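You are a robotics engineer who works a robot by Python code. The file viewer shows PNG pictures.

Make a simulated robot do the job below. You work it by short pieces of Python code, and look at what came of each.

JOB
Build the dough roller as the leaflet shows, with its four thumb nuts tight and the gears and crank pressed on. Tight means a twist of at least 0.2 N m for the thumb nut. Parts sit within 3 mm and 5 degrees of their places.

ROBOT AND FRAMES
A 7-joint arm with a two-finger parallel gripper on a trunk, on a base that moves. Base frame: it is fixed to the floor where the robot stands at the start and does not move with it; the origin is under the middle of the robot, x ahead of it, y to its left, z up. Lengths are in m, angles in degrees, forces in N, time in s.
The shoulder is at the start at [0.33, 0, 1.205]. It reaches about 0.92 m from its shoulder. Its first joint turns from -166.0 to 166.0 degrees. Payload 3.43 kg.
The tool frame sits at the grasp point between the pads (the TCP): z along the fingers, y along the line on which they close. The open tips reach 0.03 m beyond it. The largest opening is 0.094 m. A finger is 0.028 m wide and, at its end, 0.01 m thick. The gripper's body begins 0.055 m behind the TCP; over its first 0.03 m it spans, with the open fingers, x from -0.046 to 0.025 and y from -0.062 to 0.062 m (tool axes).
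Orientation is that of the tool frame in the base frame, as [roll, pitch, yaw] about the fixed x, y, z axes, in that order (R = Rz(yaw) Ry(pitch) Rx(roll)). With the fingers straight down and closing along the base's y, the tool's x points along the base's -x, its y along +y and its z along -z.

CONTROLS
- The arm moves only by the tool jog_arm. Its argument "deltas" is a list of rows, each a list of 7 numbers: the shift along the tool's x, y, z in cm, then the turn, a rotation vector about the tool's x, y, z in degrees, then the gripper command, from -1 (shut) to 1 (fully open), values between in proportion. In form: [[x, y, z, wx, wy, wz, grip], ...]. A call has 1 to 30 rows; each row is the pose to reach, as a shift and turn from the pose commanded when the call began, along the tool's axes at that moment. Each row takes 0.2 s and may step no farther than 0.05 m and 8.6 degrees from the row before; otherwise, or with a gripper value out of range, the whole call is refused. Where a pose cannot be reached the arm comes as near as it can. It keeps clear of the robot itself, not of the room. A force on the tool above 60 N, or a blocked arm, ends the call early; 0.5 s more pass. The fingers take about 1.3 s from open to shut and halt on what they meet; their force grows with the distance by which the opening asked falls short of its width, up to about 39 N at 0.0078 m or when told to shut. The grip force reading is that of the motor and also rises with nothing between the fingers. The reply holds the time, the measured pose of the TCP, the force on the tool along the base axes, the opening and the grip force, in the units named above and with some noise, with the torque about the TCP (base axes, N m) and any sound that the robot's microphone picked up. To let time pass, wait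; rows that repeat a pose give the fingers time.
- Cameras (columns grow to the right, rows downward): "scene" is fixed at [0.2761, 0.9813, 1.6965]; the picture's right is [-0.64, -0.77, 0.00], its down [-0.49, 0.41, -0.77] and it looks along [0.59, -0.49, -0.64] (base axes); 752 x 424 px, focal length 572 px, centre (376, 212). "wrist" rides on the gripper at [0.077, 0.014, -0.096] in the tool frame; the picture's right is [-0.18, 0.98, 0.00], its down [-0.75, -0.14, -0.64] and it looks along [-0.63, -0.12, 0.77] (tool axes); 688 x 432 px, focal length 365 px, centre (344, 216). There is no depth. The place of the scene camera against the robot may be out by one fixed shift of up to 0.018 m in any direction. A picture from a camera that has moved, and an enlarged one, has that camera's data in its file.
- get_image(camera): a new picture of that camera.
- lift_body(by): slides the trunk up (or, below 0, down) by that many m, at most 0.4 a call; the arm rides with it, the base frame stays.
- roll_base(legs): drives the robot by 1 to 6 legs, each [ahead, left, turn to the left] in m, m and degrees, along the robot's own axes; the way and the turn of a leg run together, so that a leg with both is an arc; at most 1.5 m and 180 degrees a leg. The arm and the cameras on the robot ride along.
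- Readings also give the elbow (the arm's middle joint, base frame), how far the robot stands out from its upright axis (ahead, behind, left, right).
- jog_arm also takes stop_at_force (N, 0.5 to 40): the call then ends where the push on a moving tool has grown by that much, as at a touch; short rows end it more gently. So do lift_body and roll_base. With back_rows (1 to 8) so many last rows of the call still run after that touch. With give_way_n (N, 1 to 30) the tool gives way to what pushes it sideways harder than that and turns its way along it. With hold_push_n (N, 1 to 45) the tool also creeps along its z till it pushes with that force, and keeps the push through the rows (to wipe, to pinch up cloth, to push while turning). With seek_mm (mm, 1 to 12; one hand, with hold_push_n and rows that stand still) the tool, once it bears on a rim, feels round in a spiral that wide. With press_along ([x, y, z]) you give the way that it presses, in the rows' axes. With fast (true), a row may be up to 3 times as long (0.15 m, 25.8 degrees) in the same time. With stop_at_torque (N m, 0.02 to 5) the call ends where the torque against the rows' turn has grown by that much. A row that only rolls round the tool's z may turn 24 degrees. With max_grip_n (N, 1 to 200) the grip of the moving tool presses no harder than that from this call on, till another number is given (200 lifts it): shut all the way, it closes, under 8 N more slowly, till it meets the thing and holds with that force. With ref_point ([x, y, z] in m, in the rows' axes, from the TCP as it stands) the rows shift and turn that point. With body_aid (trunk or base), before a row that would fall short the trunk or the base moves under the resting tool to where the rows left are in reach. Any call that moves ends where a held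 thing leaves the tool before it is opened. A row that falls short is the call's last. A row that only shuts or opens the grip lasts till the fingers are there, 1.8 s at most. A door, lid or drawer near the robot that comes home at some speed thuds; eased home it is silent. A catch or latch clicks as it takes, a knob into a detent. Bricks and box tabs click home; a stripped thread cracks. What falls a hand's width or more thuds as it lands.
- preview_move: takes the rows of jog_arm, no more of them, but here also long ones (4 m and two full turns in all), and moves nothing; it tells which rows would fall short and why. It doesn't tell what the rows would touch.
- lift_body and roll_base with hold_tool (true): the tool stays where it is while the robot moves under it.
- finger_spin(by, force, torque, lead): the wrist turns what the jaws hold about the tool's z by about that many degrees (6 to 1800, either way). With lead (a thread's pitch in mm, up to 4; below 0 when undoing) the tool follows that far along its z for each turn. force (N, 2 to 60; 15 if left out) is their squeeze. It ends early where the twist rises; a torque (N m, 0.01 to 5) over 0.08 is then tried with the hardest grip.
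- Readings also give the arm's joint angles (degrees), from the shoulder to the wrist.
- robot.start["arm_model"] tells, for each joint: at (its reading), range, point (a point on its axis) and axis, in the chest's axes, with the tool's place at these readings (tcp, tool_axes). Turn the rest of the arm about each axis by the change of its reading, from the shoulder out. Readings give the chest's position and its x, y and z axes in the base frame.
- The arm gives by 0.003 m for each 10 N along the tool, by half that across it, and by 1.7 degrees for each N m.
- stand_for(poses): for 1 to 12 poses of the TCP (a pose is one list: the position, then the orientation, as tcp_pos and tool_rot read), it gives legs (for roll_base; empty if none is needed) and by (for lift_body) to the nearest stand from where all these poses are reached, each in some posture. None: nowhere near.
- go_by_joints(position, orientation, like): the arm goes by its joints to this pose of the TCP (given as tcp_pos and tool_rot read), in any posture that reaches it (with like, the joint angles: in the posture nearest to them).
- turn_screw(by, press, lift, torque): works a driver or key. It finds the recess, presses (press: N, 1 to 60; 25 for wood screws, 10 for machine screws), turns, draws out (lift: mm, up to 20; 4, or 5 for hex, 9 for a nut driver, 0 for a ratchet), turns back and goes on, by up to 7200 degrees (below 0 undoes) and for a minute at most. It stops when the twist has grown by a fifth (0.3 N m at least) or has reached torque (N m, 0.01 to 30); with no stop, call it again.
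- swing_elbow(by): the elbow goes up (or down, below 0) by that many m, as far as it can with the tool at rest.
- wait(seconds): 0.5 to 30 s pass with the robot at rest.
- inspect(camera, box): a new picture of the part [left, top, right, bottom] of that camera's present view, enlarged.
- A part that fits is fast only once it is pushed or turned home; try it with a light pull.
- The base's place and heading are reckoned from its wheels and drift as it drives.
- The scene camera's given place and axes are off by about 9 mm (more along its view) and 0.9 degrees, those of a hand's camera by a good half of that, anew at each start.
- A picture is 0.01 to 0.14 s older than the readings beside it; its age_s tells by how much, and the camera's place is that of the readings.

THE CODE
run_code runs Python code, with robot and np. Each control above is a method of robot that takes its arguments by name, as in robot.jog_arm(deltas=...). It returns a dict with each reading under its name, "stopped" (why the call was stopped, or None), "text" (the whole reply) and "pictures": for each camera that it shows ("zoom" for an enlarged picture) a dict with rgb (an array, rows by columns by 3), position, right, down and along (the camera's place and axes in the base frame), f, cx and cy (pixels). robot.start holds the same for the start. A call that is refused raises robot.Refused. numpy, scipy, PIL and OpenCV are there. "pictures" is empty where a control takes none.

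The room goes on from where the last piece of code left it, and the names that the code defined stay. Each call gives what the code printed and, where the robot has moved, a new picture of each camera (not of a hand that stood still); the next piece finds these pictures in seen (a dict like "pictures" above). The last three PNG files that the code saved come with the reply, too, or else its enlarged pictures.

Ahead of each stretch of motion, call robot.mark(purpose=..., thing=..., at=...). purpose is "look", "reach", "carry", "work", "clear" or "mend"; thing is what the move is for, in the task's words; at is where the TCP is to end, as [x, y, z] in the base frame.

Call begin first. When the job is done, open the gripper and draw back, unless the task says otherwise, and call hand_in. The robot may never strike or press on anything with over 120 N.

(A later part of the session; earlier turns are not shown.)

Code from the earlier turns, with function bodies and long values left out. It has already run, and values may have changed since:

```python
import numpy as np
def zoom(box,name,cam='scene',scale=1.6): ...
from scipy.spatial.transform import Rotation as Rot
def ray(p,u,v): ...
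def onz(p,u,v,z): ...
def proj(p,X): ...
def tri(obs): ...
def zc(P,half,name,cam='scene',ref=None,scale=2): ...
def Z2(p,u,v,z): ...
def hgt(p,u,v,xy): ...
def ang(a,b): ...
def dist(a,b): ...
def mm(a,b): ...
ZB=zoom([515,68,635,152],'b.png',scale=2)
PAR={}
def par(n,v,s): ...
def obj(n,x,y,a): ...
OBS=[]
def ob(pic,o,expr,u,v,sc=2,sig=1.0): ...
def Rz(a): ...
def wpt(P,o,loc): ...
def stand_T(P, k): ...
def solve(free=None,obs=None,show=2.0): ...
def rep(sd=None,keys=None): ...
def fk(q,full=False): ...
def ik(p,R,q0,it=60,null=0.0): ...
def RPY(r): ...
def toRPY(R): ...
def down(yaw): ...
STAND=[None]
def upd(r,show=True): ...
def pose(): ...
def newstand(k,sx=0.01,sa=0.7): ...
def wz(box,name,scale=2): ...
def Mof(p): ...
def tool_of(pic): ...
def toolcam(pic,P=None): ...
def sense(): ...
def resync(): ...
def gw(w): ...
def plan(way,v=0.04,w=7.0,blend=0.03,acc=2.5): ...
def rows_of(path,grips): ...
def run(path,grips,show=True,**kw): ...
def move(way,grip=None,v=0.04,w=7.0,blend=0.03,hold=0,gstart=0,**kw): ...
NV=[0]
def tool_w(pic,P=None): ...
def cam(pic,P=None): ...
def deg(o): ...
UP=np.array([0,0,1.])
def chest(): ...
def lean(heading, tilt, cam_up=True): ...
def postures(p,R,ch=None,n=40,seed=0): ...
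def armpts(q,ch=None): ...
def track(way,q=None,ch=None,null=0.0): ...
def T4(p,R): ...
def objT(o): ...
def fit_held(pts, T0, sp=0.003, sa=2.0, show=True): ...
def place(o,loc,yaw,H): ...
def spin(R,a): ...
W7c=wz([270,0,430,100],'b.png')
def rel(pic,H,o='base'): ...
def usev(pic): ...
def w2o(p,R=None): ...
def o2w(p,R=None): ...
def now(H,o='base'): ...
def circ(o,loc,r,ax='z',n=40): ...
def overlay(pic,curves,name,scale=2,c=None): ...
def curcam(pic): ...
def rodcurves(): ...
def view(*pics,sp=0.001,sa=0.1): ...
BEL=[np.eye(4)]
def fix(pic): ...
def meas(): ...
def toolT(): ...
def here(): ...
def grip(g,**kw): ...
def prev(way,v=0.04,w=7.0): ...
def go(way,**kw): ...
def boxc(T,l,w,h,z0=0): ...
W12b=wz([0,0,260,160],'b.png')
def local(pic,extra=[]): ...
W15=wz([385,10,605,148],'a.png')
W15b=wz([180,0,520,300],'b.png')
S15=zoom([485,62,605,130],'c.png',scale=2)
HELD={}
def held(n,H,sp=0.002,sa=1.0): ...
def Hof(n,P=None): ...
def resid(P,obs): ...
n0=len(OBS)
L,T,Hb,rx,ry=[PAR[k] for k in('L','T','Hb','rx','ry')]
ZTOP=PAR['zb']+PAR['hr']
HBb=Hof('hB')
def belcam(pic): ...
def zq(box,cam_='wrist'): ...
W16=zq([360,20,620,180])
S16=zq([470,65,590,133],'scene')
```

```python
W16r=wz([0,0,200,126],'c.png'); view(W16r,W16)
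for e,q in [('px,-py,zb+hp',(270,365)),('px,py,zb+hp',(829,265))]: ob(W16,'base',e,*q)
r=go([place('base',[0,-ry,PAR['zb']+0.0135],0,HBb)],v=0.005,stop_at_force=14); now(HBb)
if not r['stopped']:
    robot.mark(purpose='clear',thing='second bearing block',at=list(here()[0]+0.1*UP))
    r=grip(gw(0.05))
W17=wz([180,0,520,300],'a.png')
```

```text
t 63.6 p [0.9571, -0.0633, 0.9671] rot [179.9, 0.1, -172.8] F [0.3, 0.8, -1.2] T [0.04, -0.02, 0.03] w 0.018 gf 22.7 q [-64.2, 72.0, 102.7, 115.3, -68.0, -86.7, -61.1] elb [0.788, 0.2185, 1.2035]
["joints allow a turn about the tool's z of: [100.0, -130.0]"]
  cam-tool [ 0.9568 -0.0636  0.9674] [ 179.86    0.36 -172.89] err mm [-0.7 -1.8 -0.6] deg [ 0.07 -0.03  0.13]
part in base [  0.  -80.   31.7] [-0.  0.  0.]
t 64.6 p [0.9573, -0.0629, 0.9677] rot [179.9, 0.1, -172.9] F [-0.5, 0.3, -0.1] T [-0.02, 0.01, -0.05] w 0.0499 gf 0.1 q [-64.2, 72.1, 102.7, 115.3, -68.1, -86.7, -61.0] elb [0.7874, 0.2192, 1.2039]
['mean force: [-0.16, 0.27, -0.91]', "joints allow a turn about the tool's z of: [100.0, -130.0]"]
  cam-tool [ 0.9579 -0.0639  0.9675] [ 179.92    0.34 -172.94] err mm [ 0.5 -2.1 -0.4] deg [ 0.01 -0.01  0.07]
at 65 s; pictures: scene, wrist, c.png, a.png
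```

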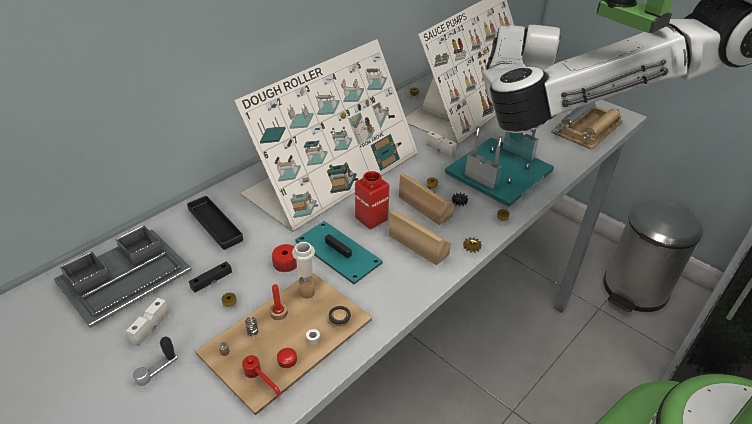

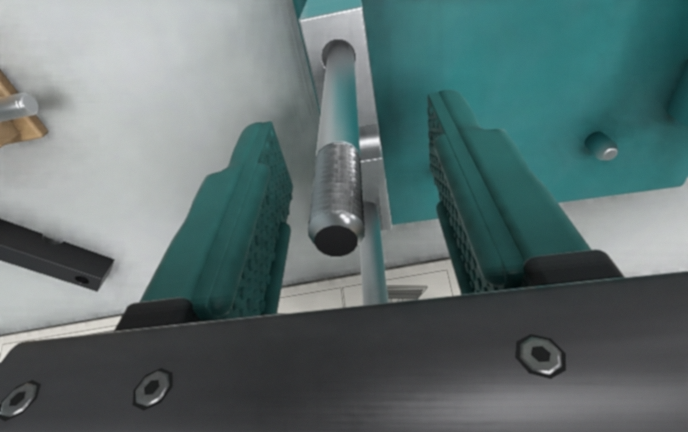

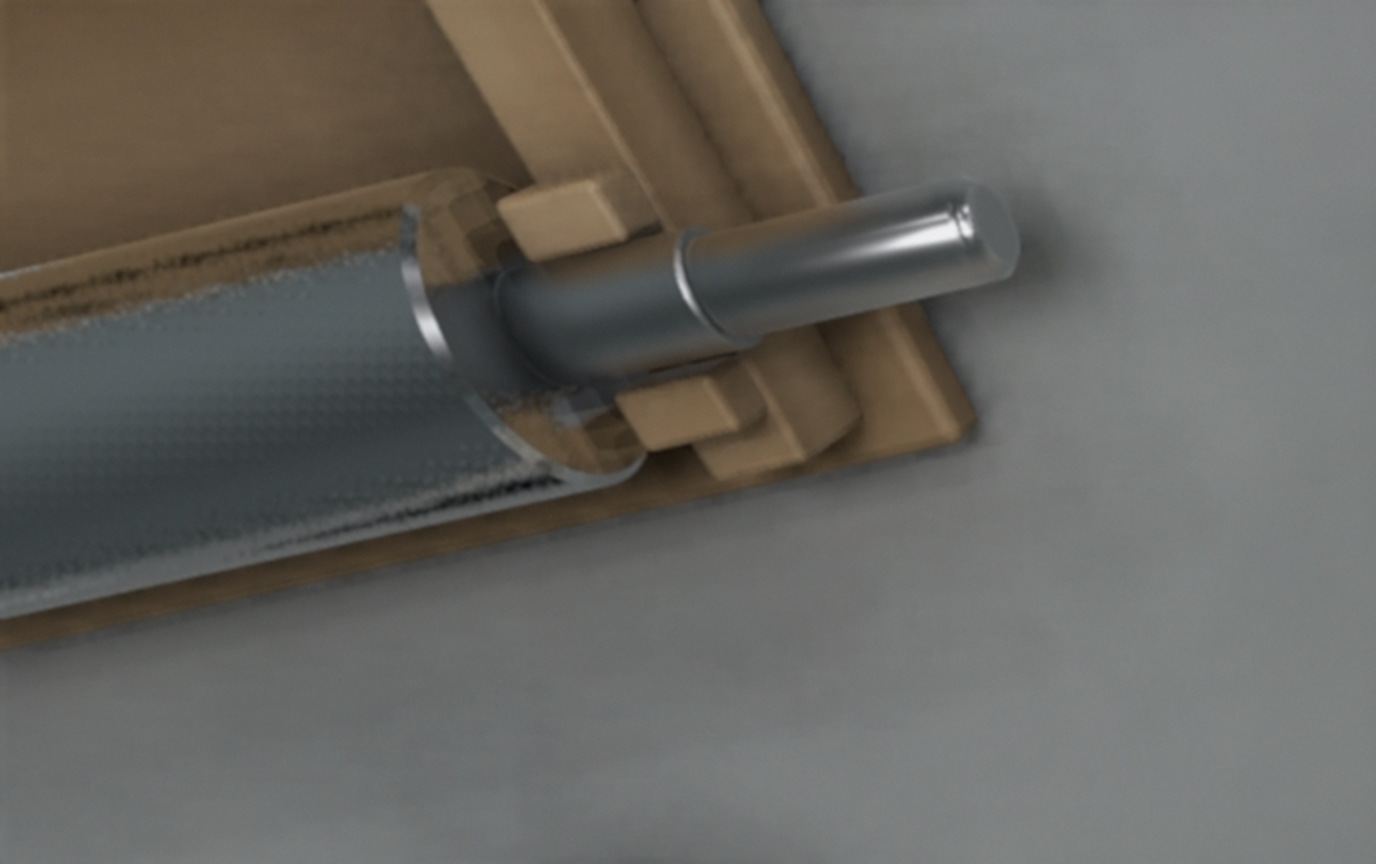

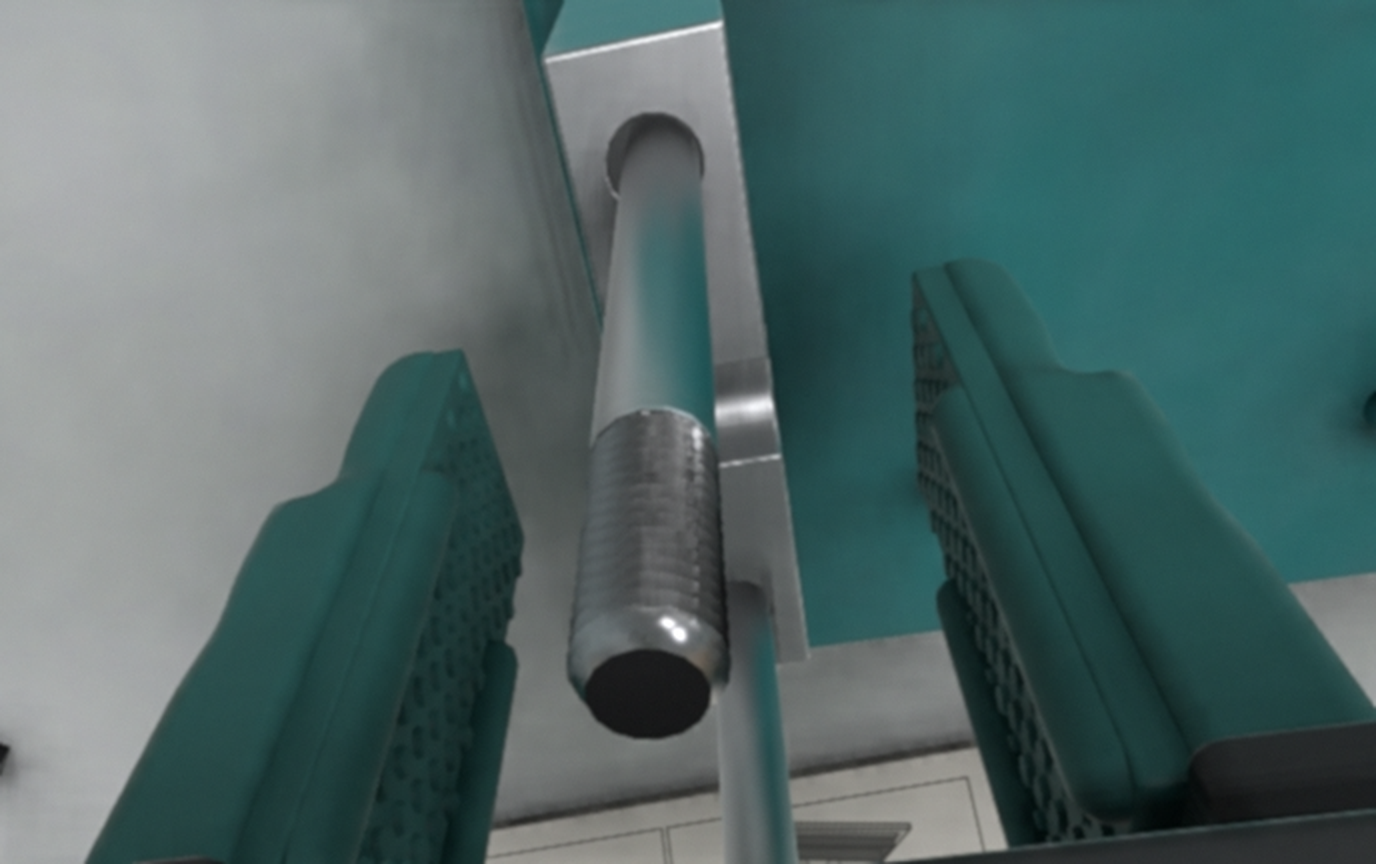

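```python
obj('ro1',.98,-.36,8);obj('ro2',.90,-.37,8)
par('hR',.028,.01);par('yl',.124,.01);par('yl2',.104,.01);par('ysh',.092,.002);par('yb',.069,.003);par('ys',.092,.003)
for e,q in [('0,yl,hR',(561,634)),('0,ysh,hR',(622,587)),('0,yb,hR',(662,553)),('0,-ys,hR',(941,341))]: ob(ZB,'ro1',e,*q,sig=1 if 'yl' in e else 2)
for e,q in [('0,yl2,hR',(845,710)),('0,ysh,hR',(873,690)),('0,yb,hR',(910,655)),('0,-ys,hR',(1182,431))]: ob(ZB,'ro2',e,*q,sig=1 if 'yl' in e else 2)
for e,q in [('0,yl,hR',(988,232)),('0,ysh,hR',(718,288)),('0,yb,hR',(535,325))]: ob(W16r,'ro1',e,*q,sig=2.5)
ob(W12b,'ro1','0,-ys,hR',1002,366,sig=3);ob(W12b,'ro2','0,-ys,hR',303,372,sig=3);ob(W7c,'ro1','0,yl,hR',894,52,sig=2)
sd=solve(); rep(keys=['ro','hR','y'])
L,T,Hb,rx,ry=[PAR[k] for k in('L','T','Hb','rx','ry')]; ZTOP=PAR['zb']+PAR['hr']
def rollc(T,tip,r_tip=.005,z=0):
    return [(circ(T,[0,y,z],r,'y'),'yellow') for y,r in((PAR['yb'],.0155),(-PAR['yb'],.0155),(PAR['ysh'],.006),(-PAR['ys'],.006),(tip,r_tip))]
cs=rollc(objT('ro1'),PAR['yl'],z=PAR['hR'])+rollc(objT('ro2'),PAR['yl2'],.004,z=PAR['hR'])
overlay(W16r,cs,'a.png');overlay(W12b,cs,'b.png');overlay(ZB,cs,'c.png')
```

```text
rms 0.51 [('A2', '-L/2,-Hb/2,T', array([-3. , -0.6]))]
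{'ro1_x': 970.7, 'ro1_y': -332.6, 'ro1_a': np.float64(7.68), 'ro2_x': 899.3, 'ro2_y': -342.7, 'ro2_a': np.float64(7.71), 'hR': 29.8, 'yl': 123.3, 'yl2': 104.8, 'ysh': 91.3, 'yb': 69.3, 'ys': 90.6}
at 65 s; pictures: a.png, b.png, c.png
```

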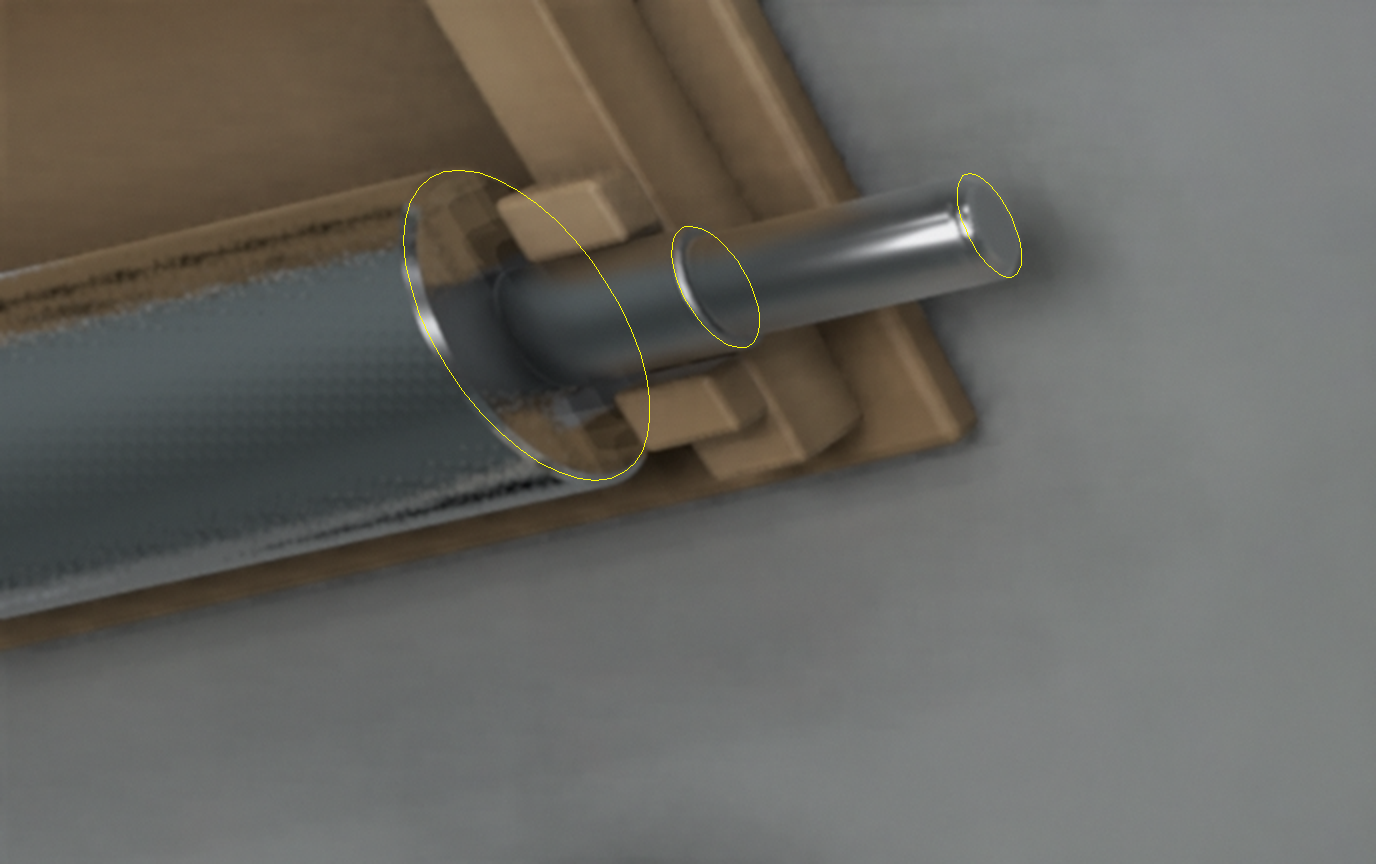

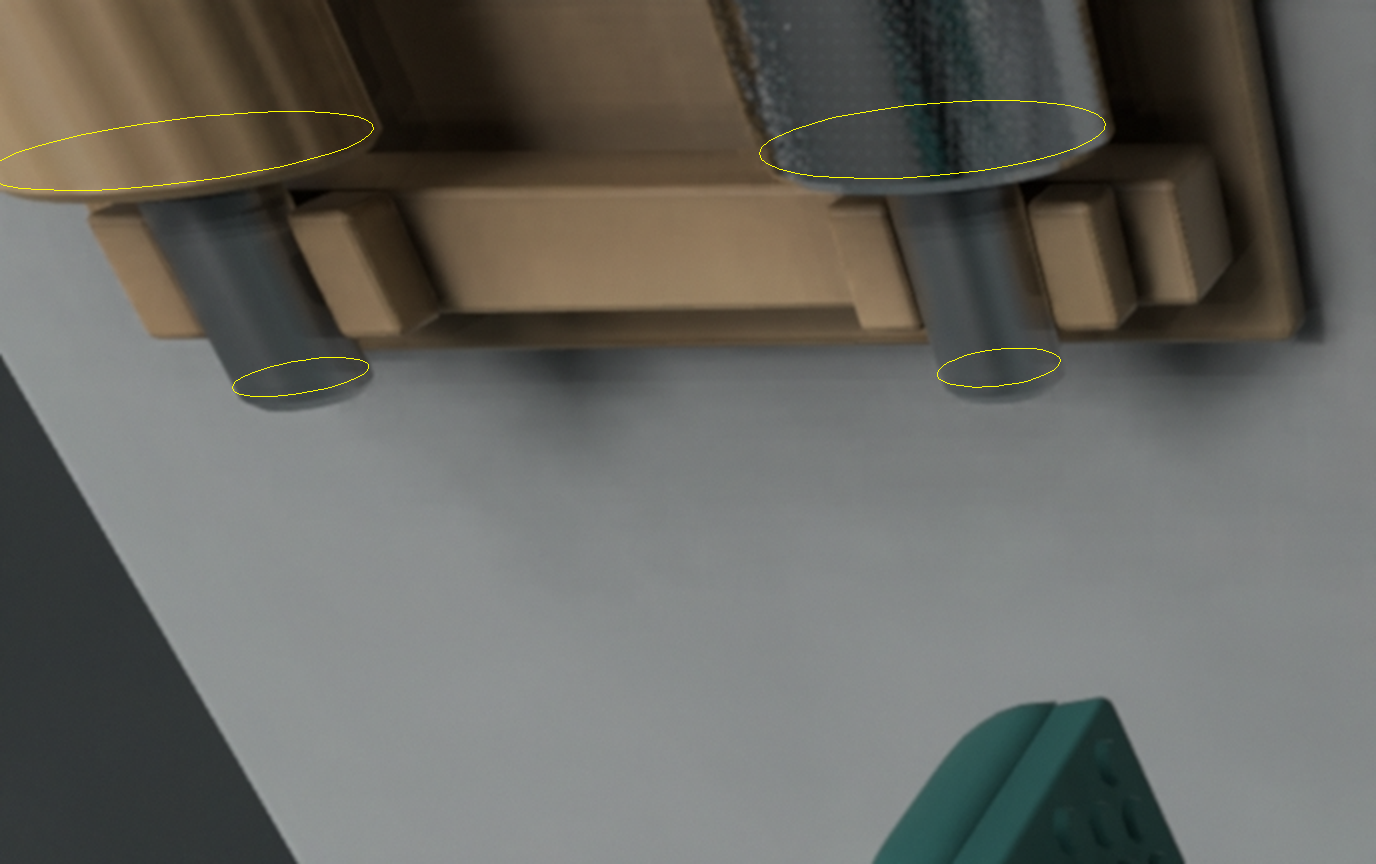

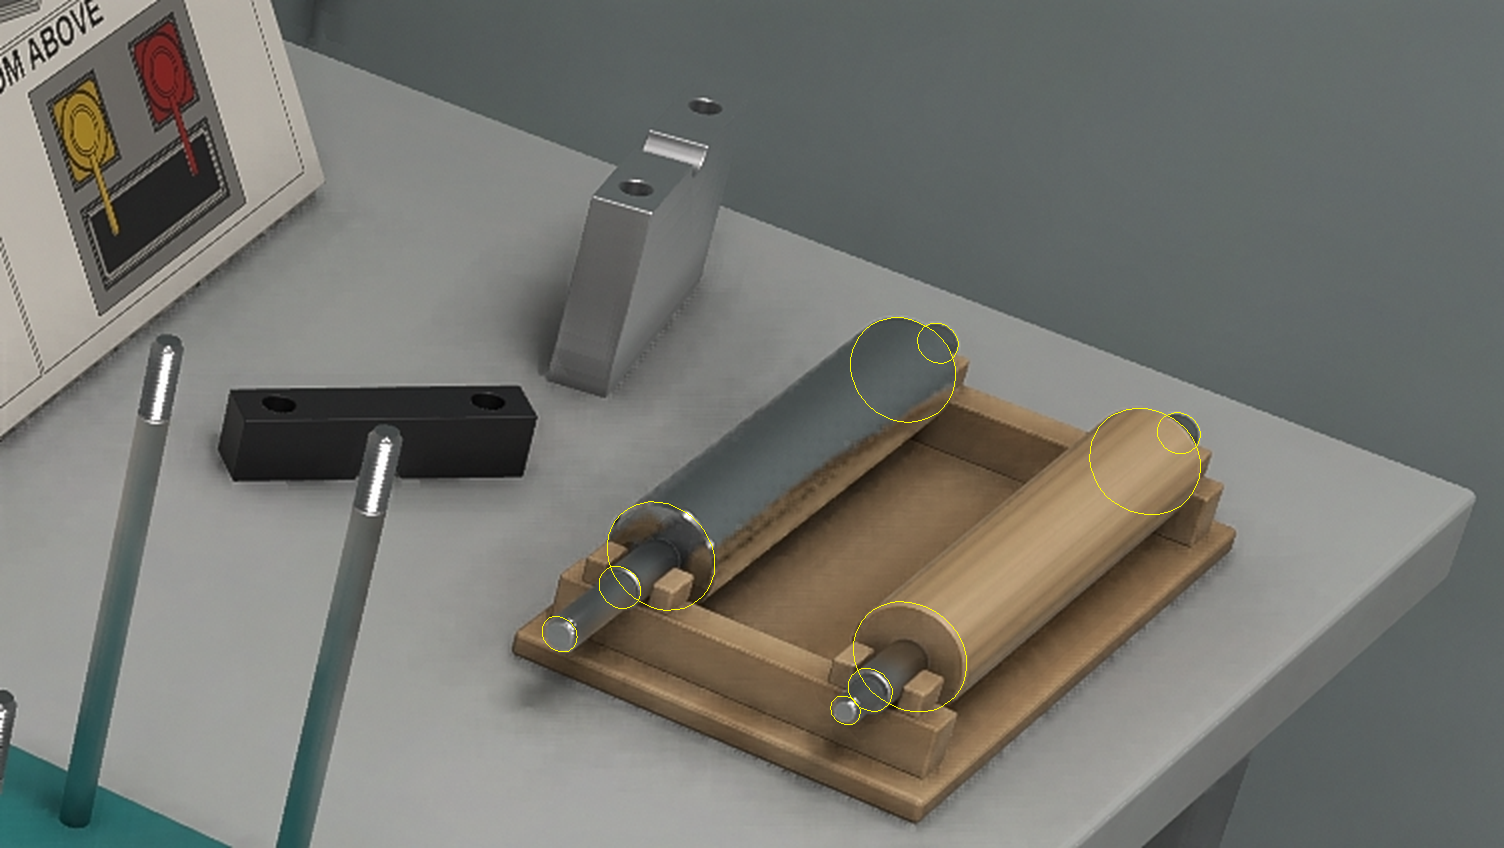

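```python
R1=wpt(PAR,'ro1',[0,0.0015,PAR['hR']]); RR=down(90+deg('ro1'))
p,R=here()
way=[(p+[0,0,0.11],R),(np.array([0.965,-0.20,1.07]),down(150)),(R1+[0,0,0.085],RR)]
q=prev(way)
pp=wpt(PAR,'base',[0,0,0.18])
for t in ([(R1+[0,0,0.20],down(110)),(np.array([.96,-.2,1.11]),down(170)),(np.array([.95,-.05,1.11]),down(230)),(pp+0.05*UP,down(277)),(pp-0.085*UP,down(277))],): prev(way+t)
robot.mark(purpose='reach',thing='steel roller',at=list(R1+0.016*UP))
r=go(way,v=0.03,w=7.5,hold=1,grip=gw(0.066),gstart=0.3)
W18=zq([150,0,560,300]); overlay(W18,cs,'a.png',c=belcam(W18))
```

```text
[-18.  76.  99.  98. -75. -83.   0.] {'sh': array([ 0.6 , -0.08,  1.33]), 'el': array([ 0.95, -0.  ,  1.23]), 'f0': array([ 1.  , -0.1 ,  1.21]), 'f6': array([ 1.03, -0.32,  1.18]), 'wr': array([ 0.97, -0.33,  1.18]), 'tcp': array([ 0.97, -0.33,  0.98])}
every row is in reach
[ -78.   68.  101.  114.  -66.  -89. -135.] {'sh': array([ 0.6 , -0.08,  1.33]), 'el': array([0.71, 0.25, 1.18]), 'f0': array([0.81, 0.21, 1.16]), 'f6': array([0.99, 0.07, 1.16]), 'wr': array([0.95, 0.02, 1.16]), 'tcp': array([0.95, 0.02, 0.96])}
every row is in reach
t 68.8 p [0.9702, -0.3328, 0.9757] rot [-179.8, -0.1, 97.7] F [-0.2, 0.6, 0.7] T [-0.03, -0.01, -0.02] w 0.0659 gf 0.0 q [-18.0, 75.3, 98.8, 97.5, -74.3, -83.6, 0.5] elb [0.9506, -0.0043, 1.2274]
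["joints allow a turn about the tool's z of: [170.0, -190.0]"]
  cam-tool [ 0.9696 -0.3343  0.9765] [-179.84   -0.07   97.77] err mm [-1.2 -3.  -0.3] deg [0.04 0.23 0.06]
at 69 s; pictures: scene, wrist, a.png
```

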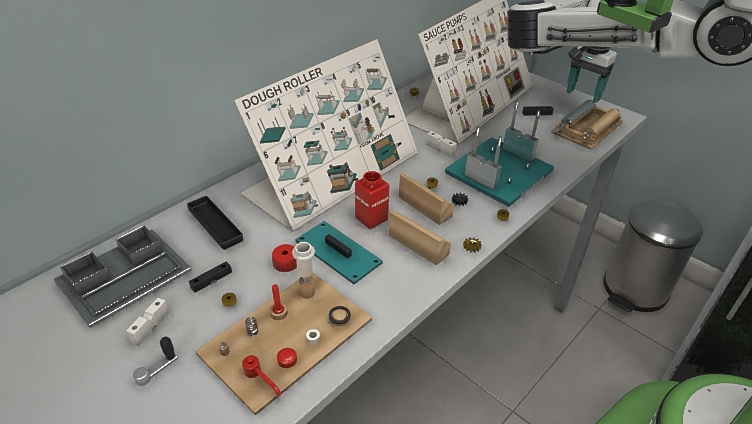

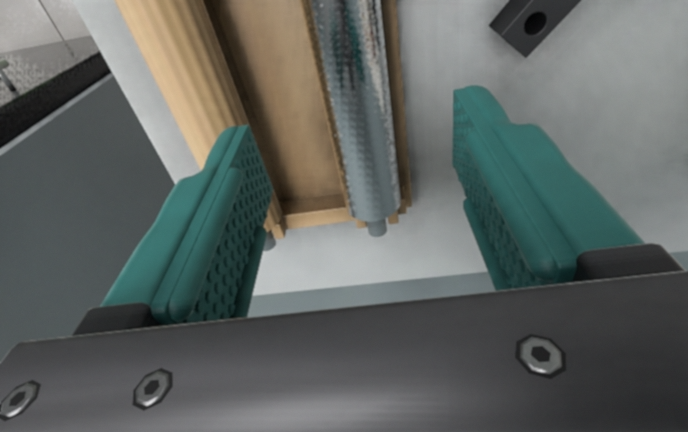

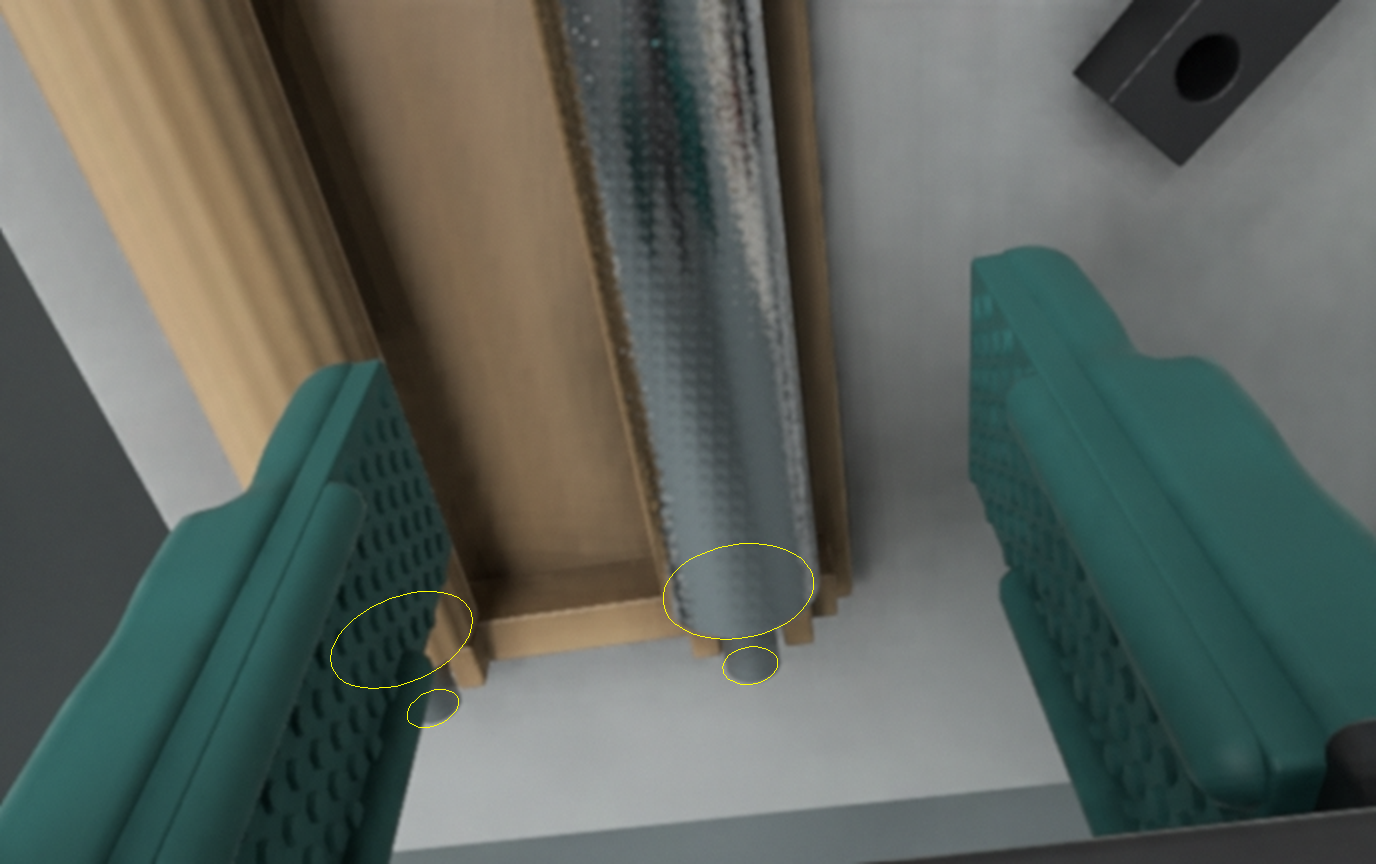

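```python
view(W18); 
ob(W18,'cap1','-rx,0,Hc',1208,67);ob(W18,'cap1','-L/2,-T/2,Hc',1180,166);ob(W18,'cap1','-L/2,T/2,Hc',1111,101);ob(W18,'cap1','-L/2,T/2,0',1073,73)
ob(W18,'ro1','0,-ys,hR',751,664,sig=2)
local(W18); fix(W18); print(BEL[0][:3,3]-way[-1][0])
r=go([(R1+[0,0,0.03-0.013],RR)],v=0.012,hold=1,grip=gw(0.06))
r=grip(-1,max_grip_n=200)
W19=zq([150,0,560,330]); S19=zq([535,75,655,143],'scene')
overlay(W19,cs,'a.png',c=belcam(W19)); overlay(S19,cs,'b.png')
```

```text
rms 0.54 []
[-0.0003 -0.0011 -0.0002]
t 70.7 p [0.9701, -0.3309, 0.908] rot [179.8, 0.2, 97.8] F [0.3, -0.4, 0.1] T [-0.01, 0.01, -0.04] w 0.0598 gf 0.0 q [-17.7, 70.1, 103.2, 92.7, -68.9, -78.3, 2.5] elb [0.9445, -0.009, 1.1925]
["joints allow a turn about the tool's z of: [170.0, -210.0]"]
  cam-tool [ 0.969  -0.3313  0.9091] [179.83   0.31  97.8 ] err mm [-0.9  1.9  0.4] deg [-0.24 -0.22  0.15]
t 71.9 p [0.9701, -0.3307, 0.9081] rot [179.9, 0.2, 97.6] F [1.4, -1.5, 0.4] T [0.02, -0.02, 0.01] w 0.0311 gf 39.5 q [-17.8, 70.1, 103.2, 92.8, -68.9, -78.3, 2.7] elb [0.9389, -0.0114, 1.1941]
['mean force: [0.66, -0.57, 0.16]', "joints allow a turn about the tool's z of: [170.0, -210.0]"]
  cam-tool [ 0.9702 -0.3316  0.9091] [179.85   0.38  97.53] err mm [0.4 1.6 0.4] deg [-0.32 -0.21 -0.12]
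at 72 s; pictures: scene, wrist, a.png, b.png
```

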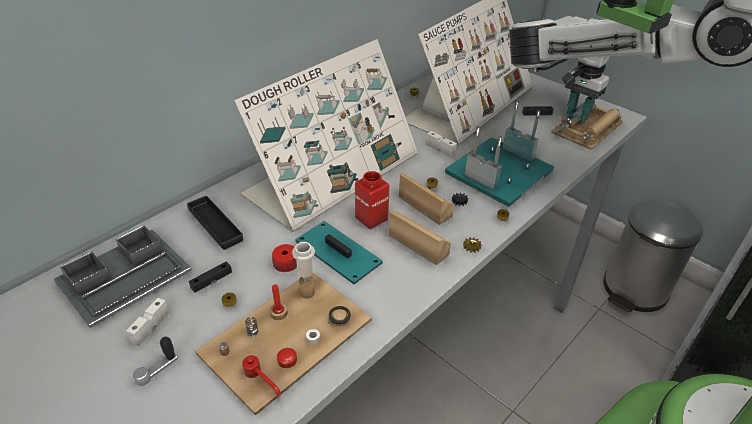

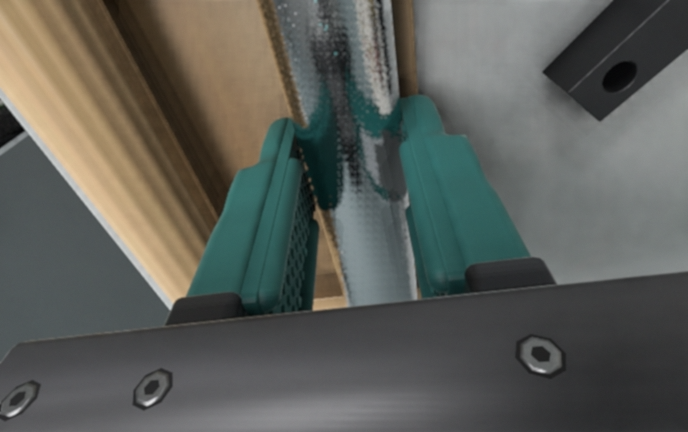

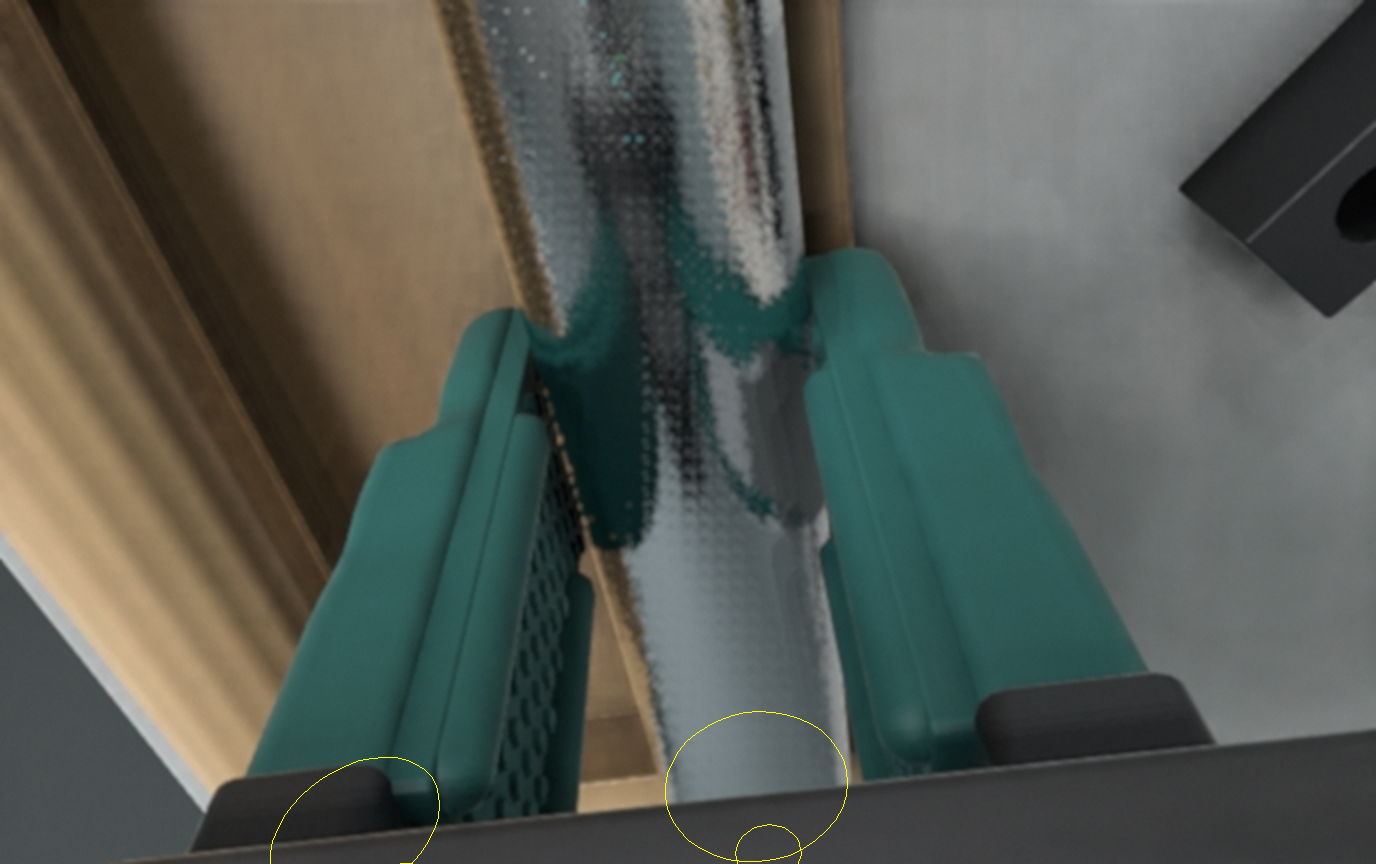

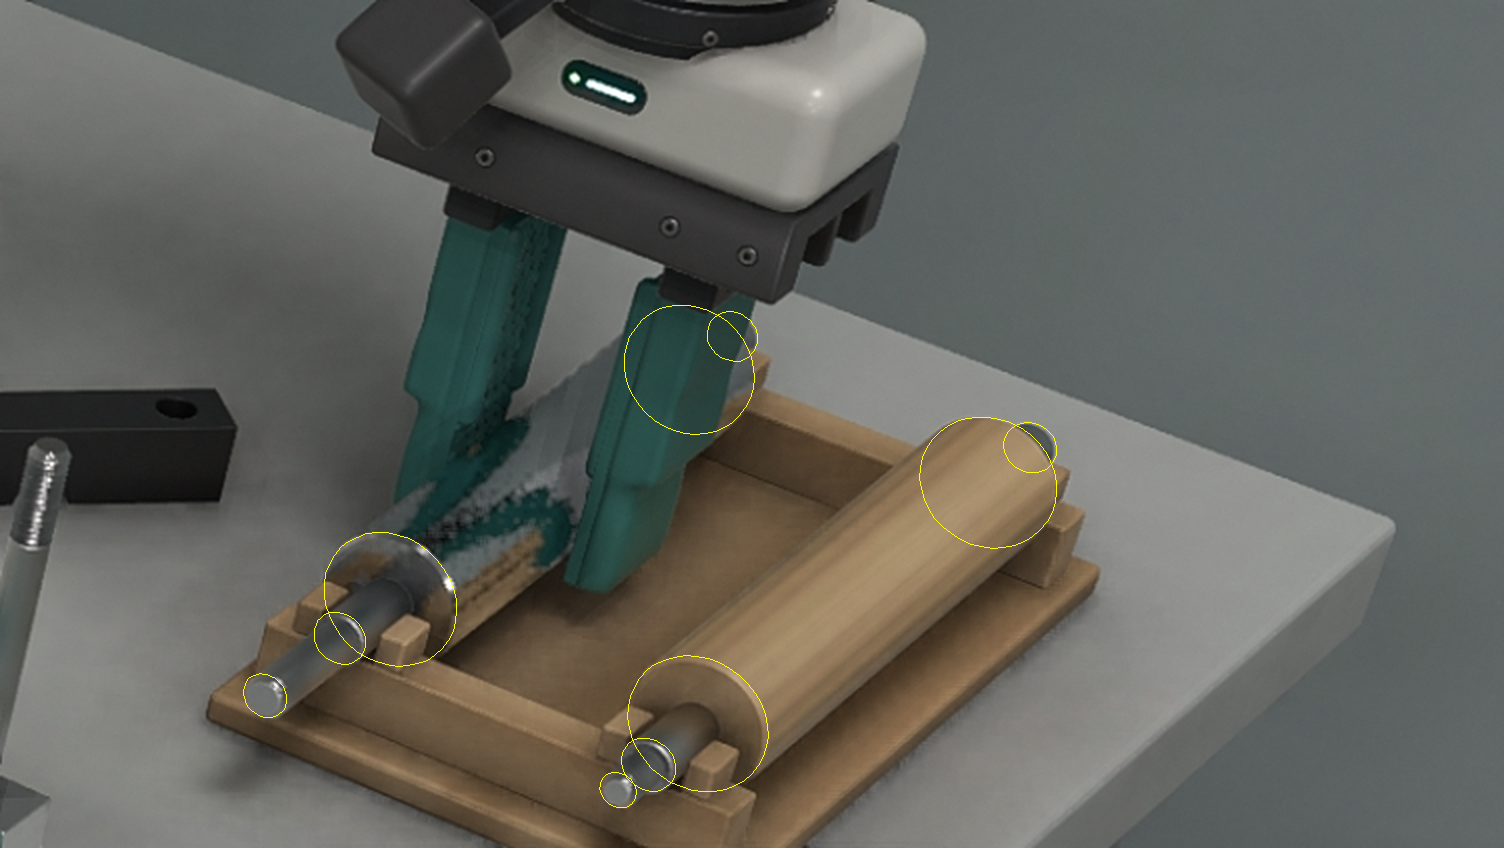

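```python
view(W19,S19)
ob(W19,'cap1','-L/2,-T/2,Hc',1330,318);ob(W19,'cap1','-L/2,T/2,Hc',1247,243);ob(W19,'cap1','-L/2,T/2,0',1179,187)
local(W19); print(T4(*tool_w(W19))[:3,3]-BEL[0][:3,3])
fix(W19)
HR=np.linalg.inv(BEL[0])@objT('ro1')@T4([0,-0.0005,PAR['hR']],np.eye(3)); print(HR[:3,3],toRPY(HR[:3,:3]))
ZS=PAR['zb']+Hb
p,R=here()
ph,Rh_=place('base',[0,0,ZTOP+0.035],180,HR); pl,Rl=place('base',[0,0,ZS+0.03],180,HR)
way=[(p+[0,0,0.05],R),(p+[0,0.02,0.16],down(110)),(np.array([.955,-.2,1.09]),down(170)),(np.array([.95,-.06,1.09]),down(235)),(ph,Rh_)]
robot.mark(purpose='carry',thing='steel roller',at=list(pl-0.03*UP))
r=go(way,v=0.03,w=7.5,blend=0.02)
r=go([(pl,Rl)],v=0.012,hold=1)
S20=zq([450,110,570,178],'scene'); overlay(S20,rollc(BEL[0]@HR,PAR['yl']),'b.png')
W20=zq([150,0,560,330]); 
def blockc(z0,h): return boxc(objT('base')@T4([0,ry,z0],np.eye(3)),L,T,h)+boxc(objT('base')@T4([0,-ry,z0],np.eye(3)),L,T,h)
overlay(W20,rodcurves()+blockc(PAR['zb'],Hb)+rollc(BEL[0]@HR,PAR['yl']),'a.png',c=belcam(W20))
```

```text
rms 0.39 []
[0.     0.0002 0.0007]
[-0.0021 -0.0001  0.0178] [-179.6149   -0.1562   89.8652]
t 78.3 p [0.947, 0.0146, 1.0695] rot [179.6, 0.3, -83.1] F [1.1, -0.6, -4.8] T [0.02, 0.0, 0.0] w 0.0311 gf 38.9 q [-75.1, 75.9, 88.7, 119.1, -78.2, -98.4, -140.0] elb [0.7318, 0.2572, 1.2379]
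["joints allow a turn about the tool's z of: [90.0, -30.0]"]
  cam-tool [0.9478 0.0162 1.0707] [179.67   0.51 -83.07] err mm [0.3 1.3 1.3] deg [0.1  0.19 0.04]
t 80.4 p [0.9478, 0.0149, 0.9863] rot [179.6, 0.3, -83.2] F [0.1, 0.3, -4.2] T [0.02, 0.01, -0.04] w 0.0311 gf 38.7 q [-76.8, 69.9, 97.5, 115.9, -68.7, -92.8, -136.9] elb [0.715, 0.251, 1.1926]
["joints allow a turn about the tool's z of: [110.0, -40.0]"]
  cam-tool [0.9478 0.0147 0.9875] [179.65   0.51 -83.2 ] err mm [ 0.3 -0.2  0.6] deg [ 0.1   0.21 -0.1 ]
at 80 s; pictures: scene, wrist, b.png, a.png
```

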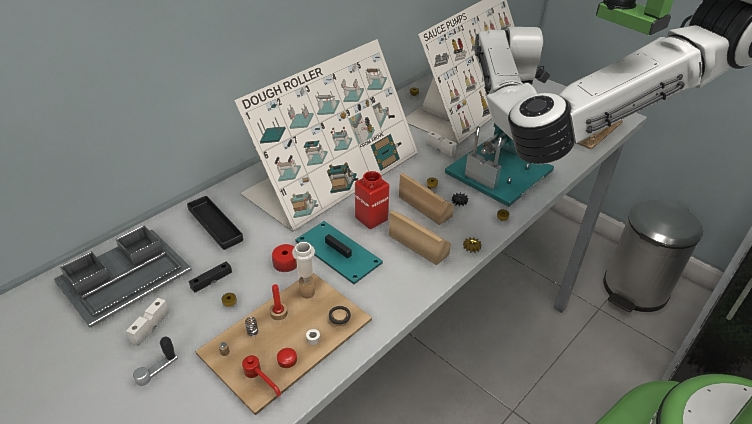

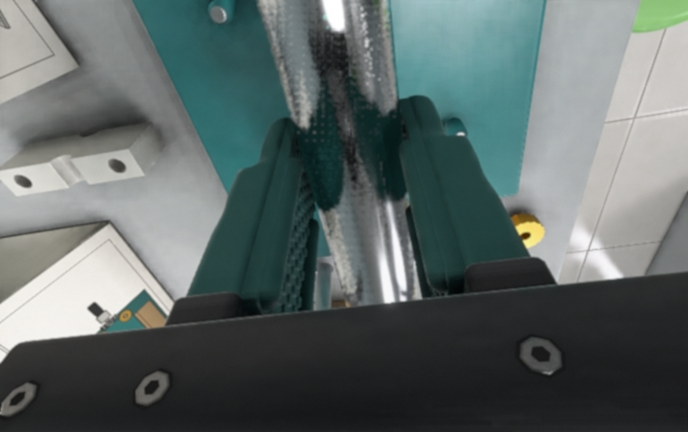

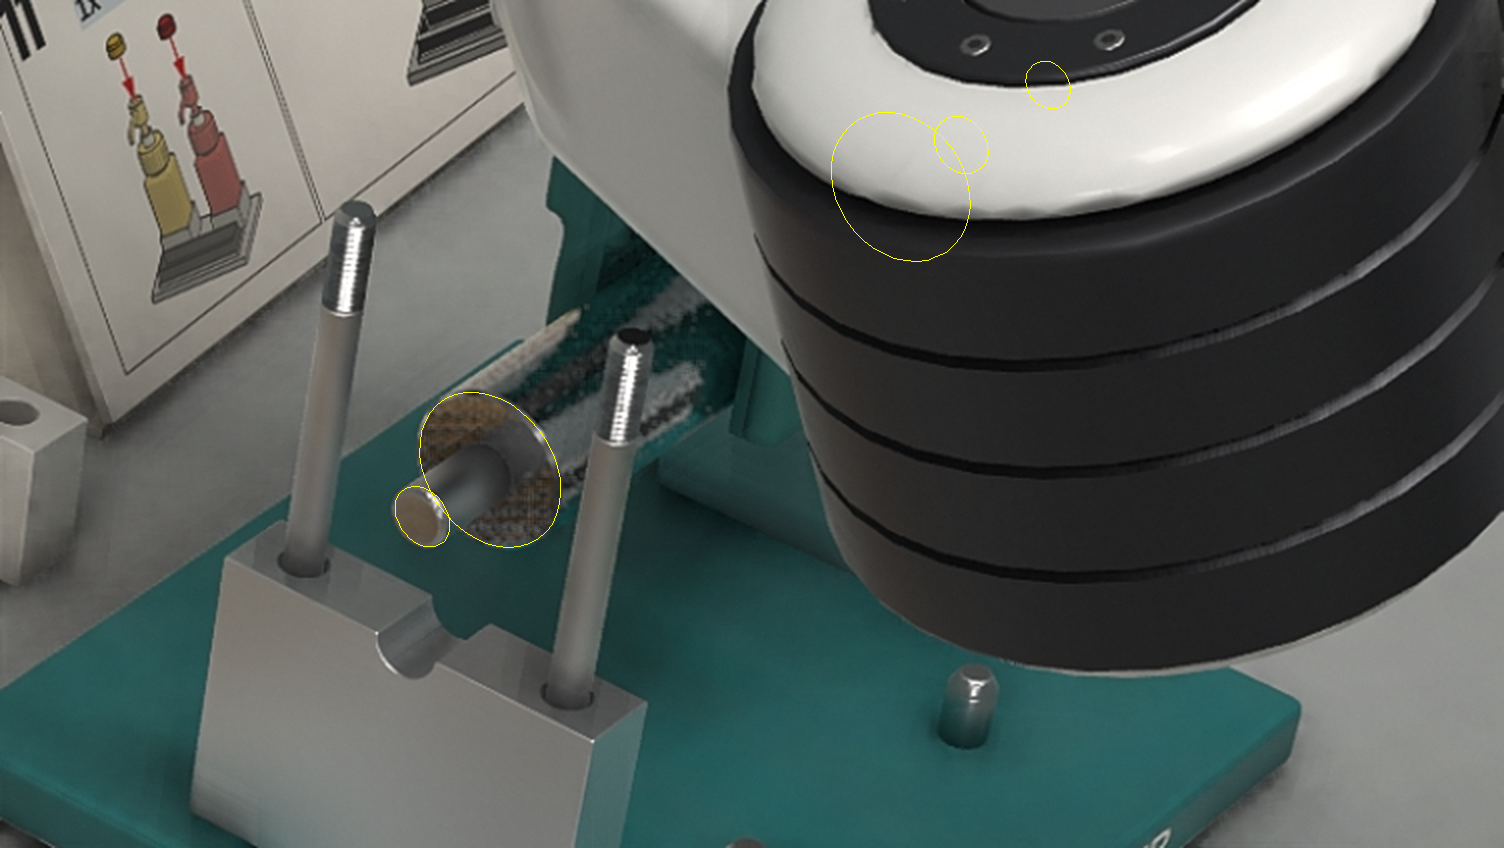

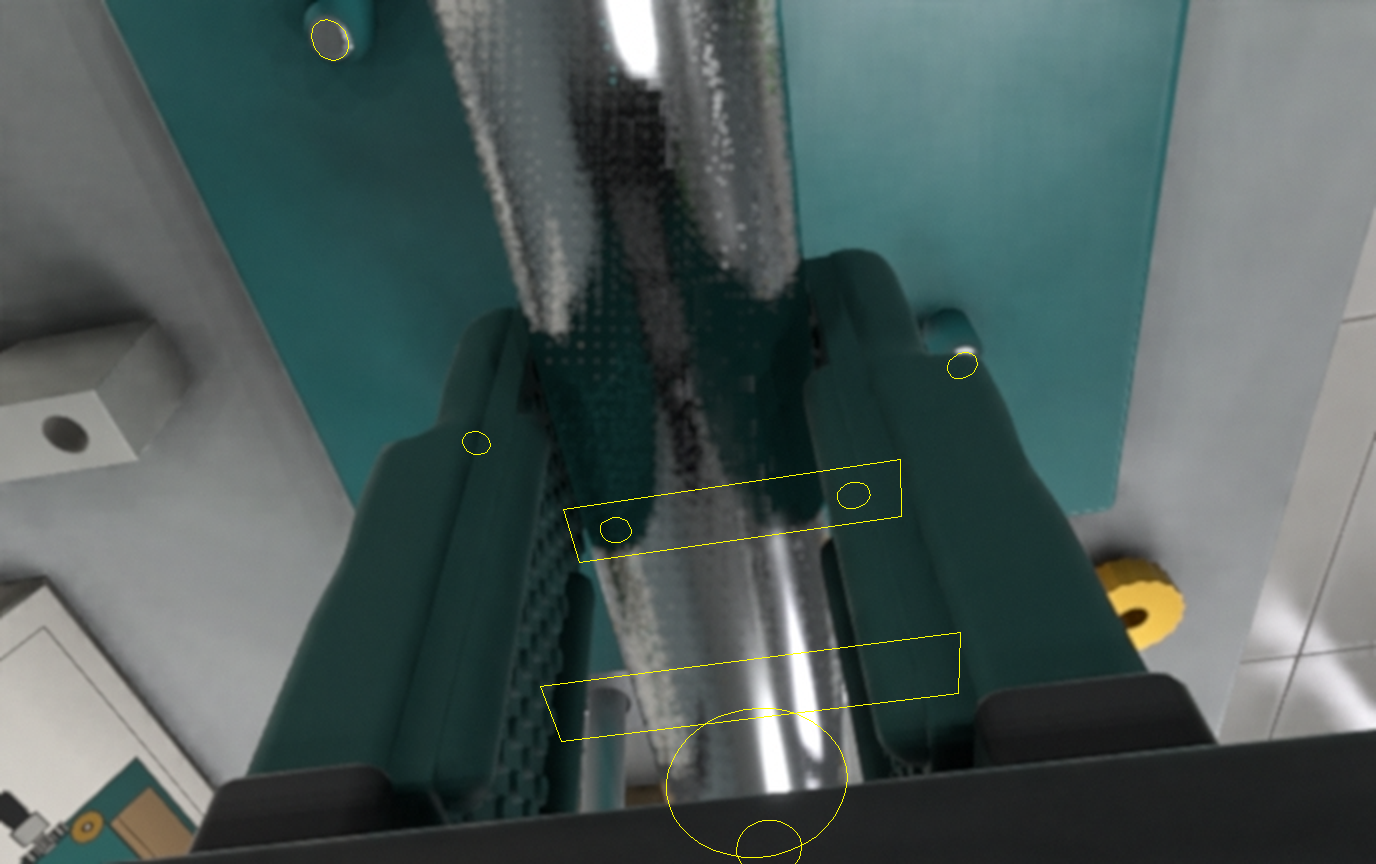

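```python
r=go([place('base',[0,0,ZS-0.002],180,HR)],v=0.004,stop_at_force=5); now(HR)
S21=zq([450,110,570,178],'scene'); overlay(S21,rollc(objT('base')@T4([0,0,ZS],Rz(np.pi)),PAR['yl']),'b.png')
```

```text
STOPPED: stopped in row 10: the force on the tool changed by as much as was asked; the commanded pose now lies on the row's line, as far along as the tool got
t 83.3 p [0.9471, 0.0168, 0.9568] rot [179.6, 0.3, -83.2] F [0.3, 0.3, -3.7] T [-0.02, 0.04, -0.01] w 0.0311 gf 39.2 q [-77.4, 67.8, 100.7, 113.9, -65.5, -90.3, -135.6] elb [0.71, 0.2439, 1.1823]
["joints allow a turn about the tool's z of: [120.0, -50.0]", "stopped in row 10: the force on the tool changed by as much as was asked; the commanded pose now lies on the row's line, as far along as the tool got"]
  cam-tool [0.9488 0.0146 0.9569] [179.68   0.56 -83.32] err mm [0. 0. 0.] deg [0. 0. 0.]
part in base [ 0.  -0.  77.6] [  0.   0. 180.]
at 83 s; pictures: scene, wrist, b.png
```

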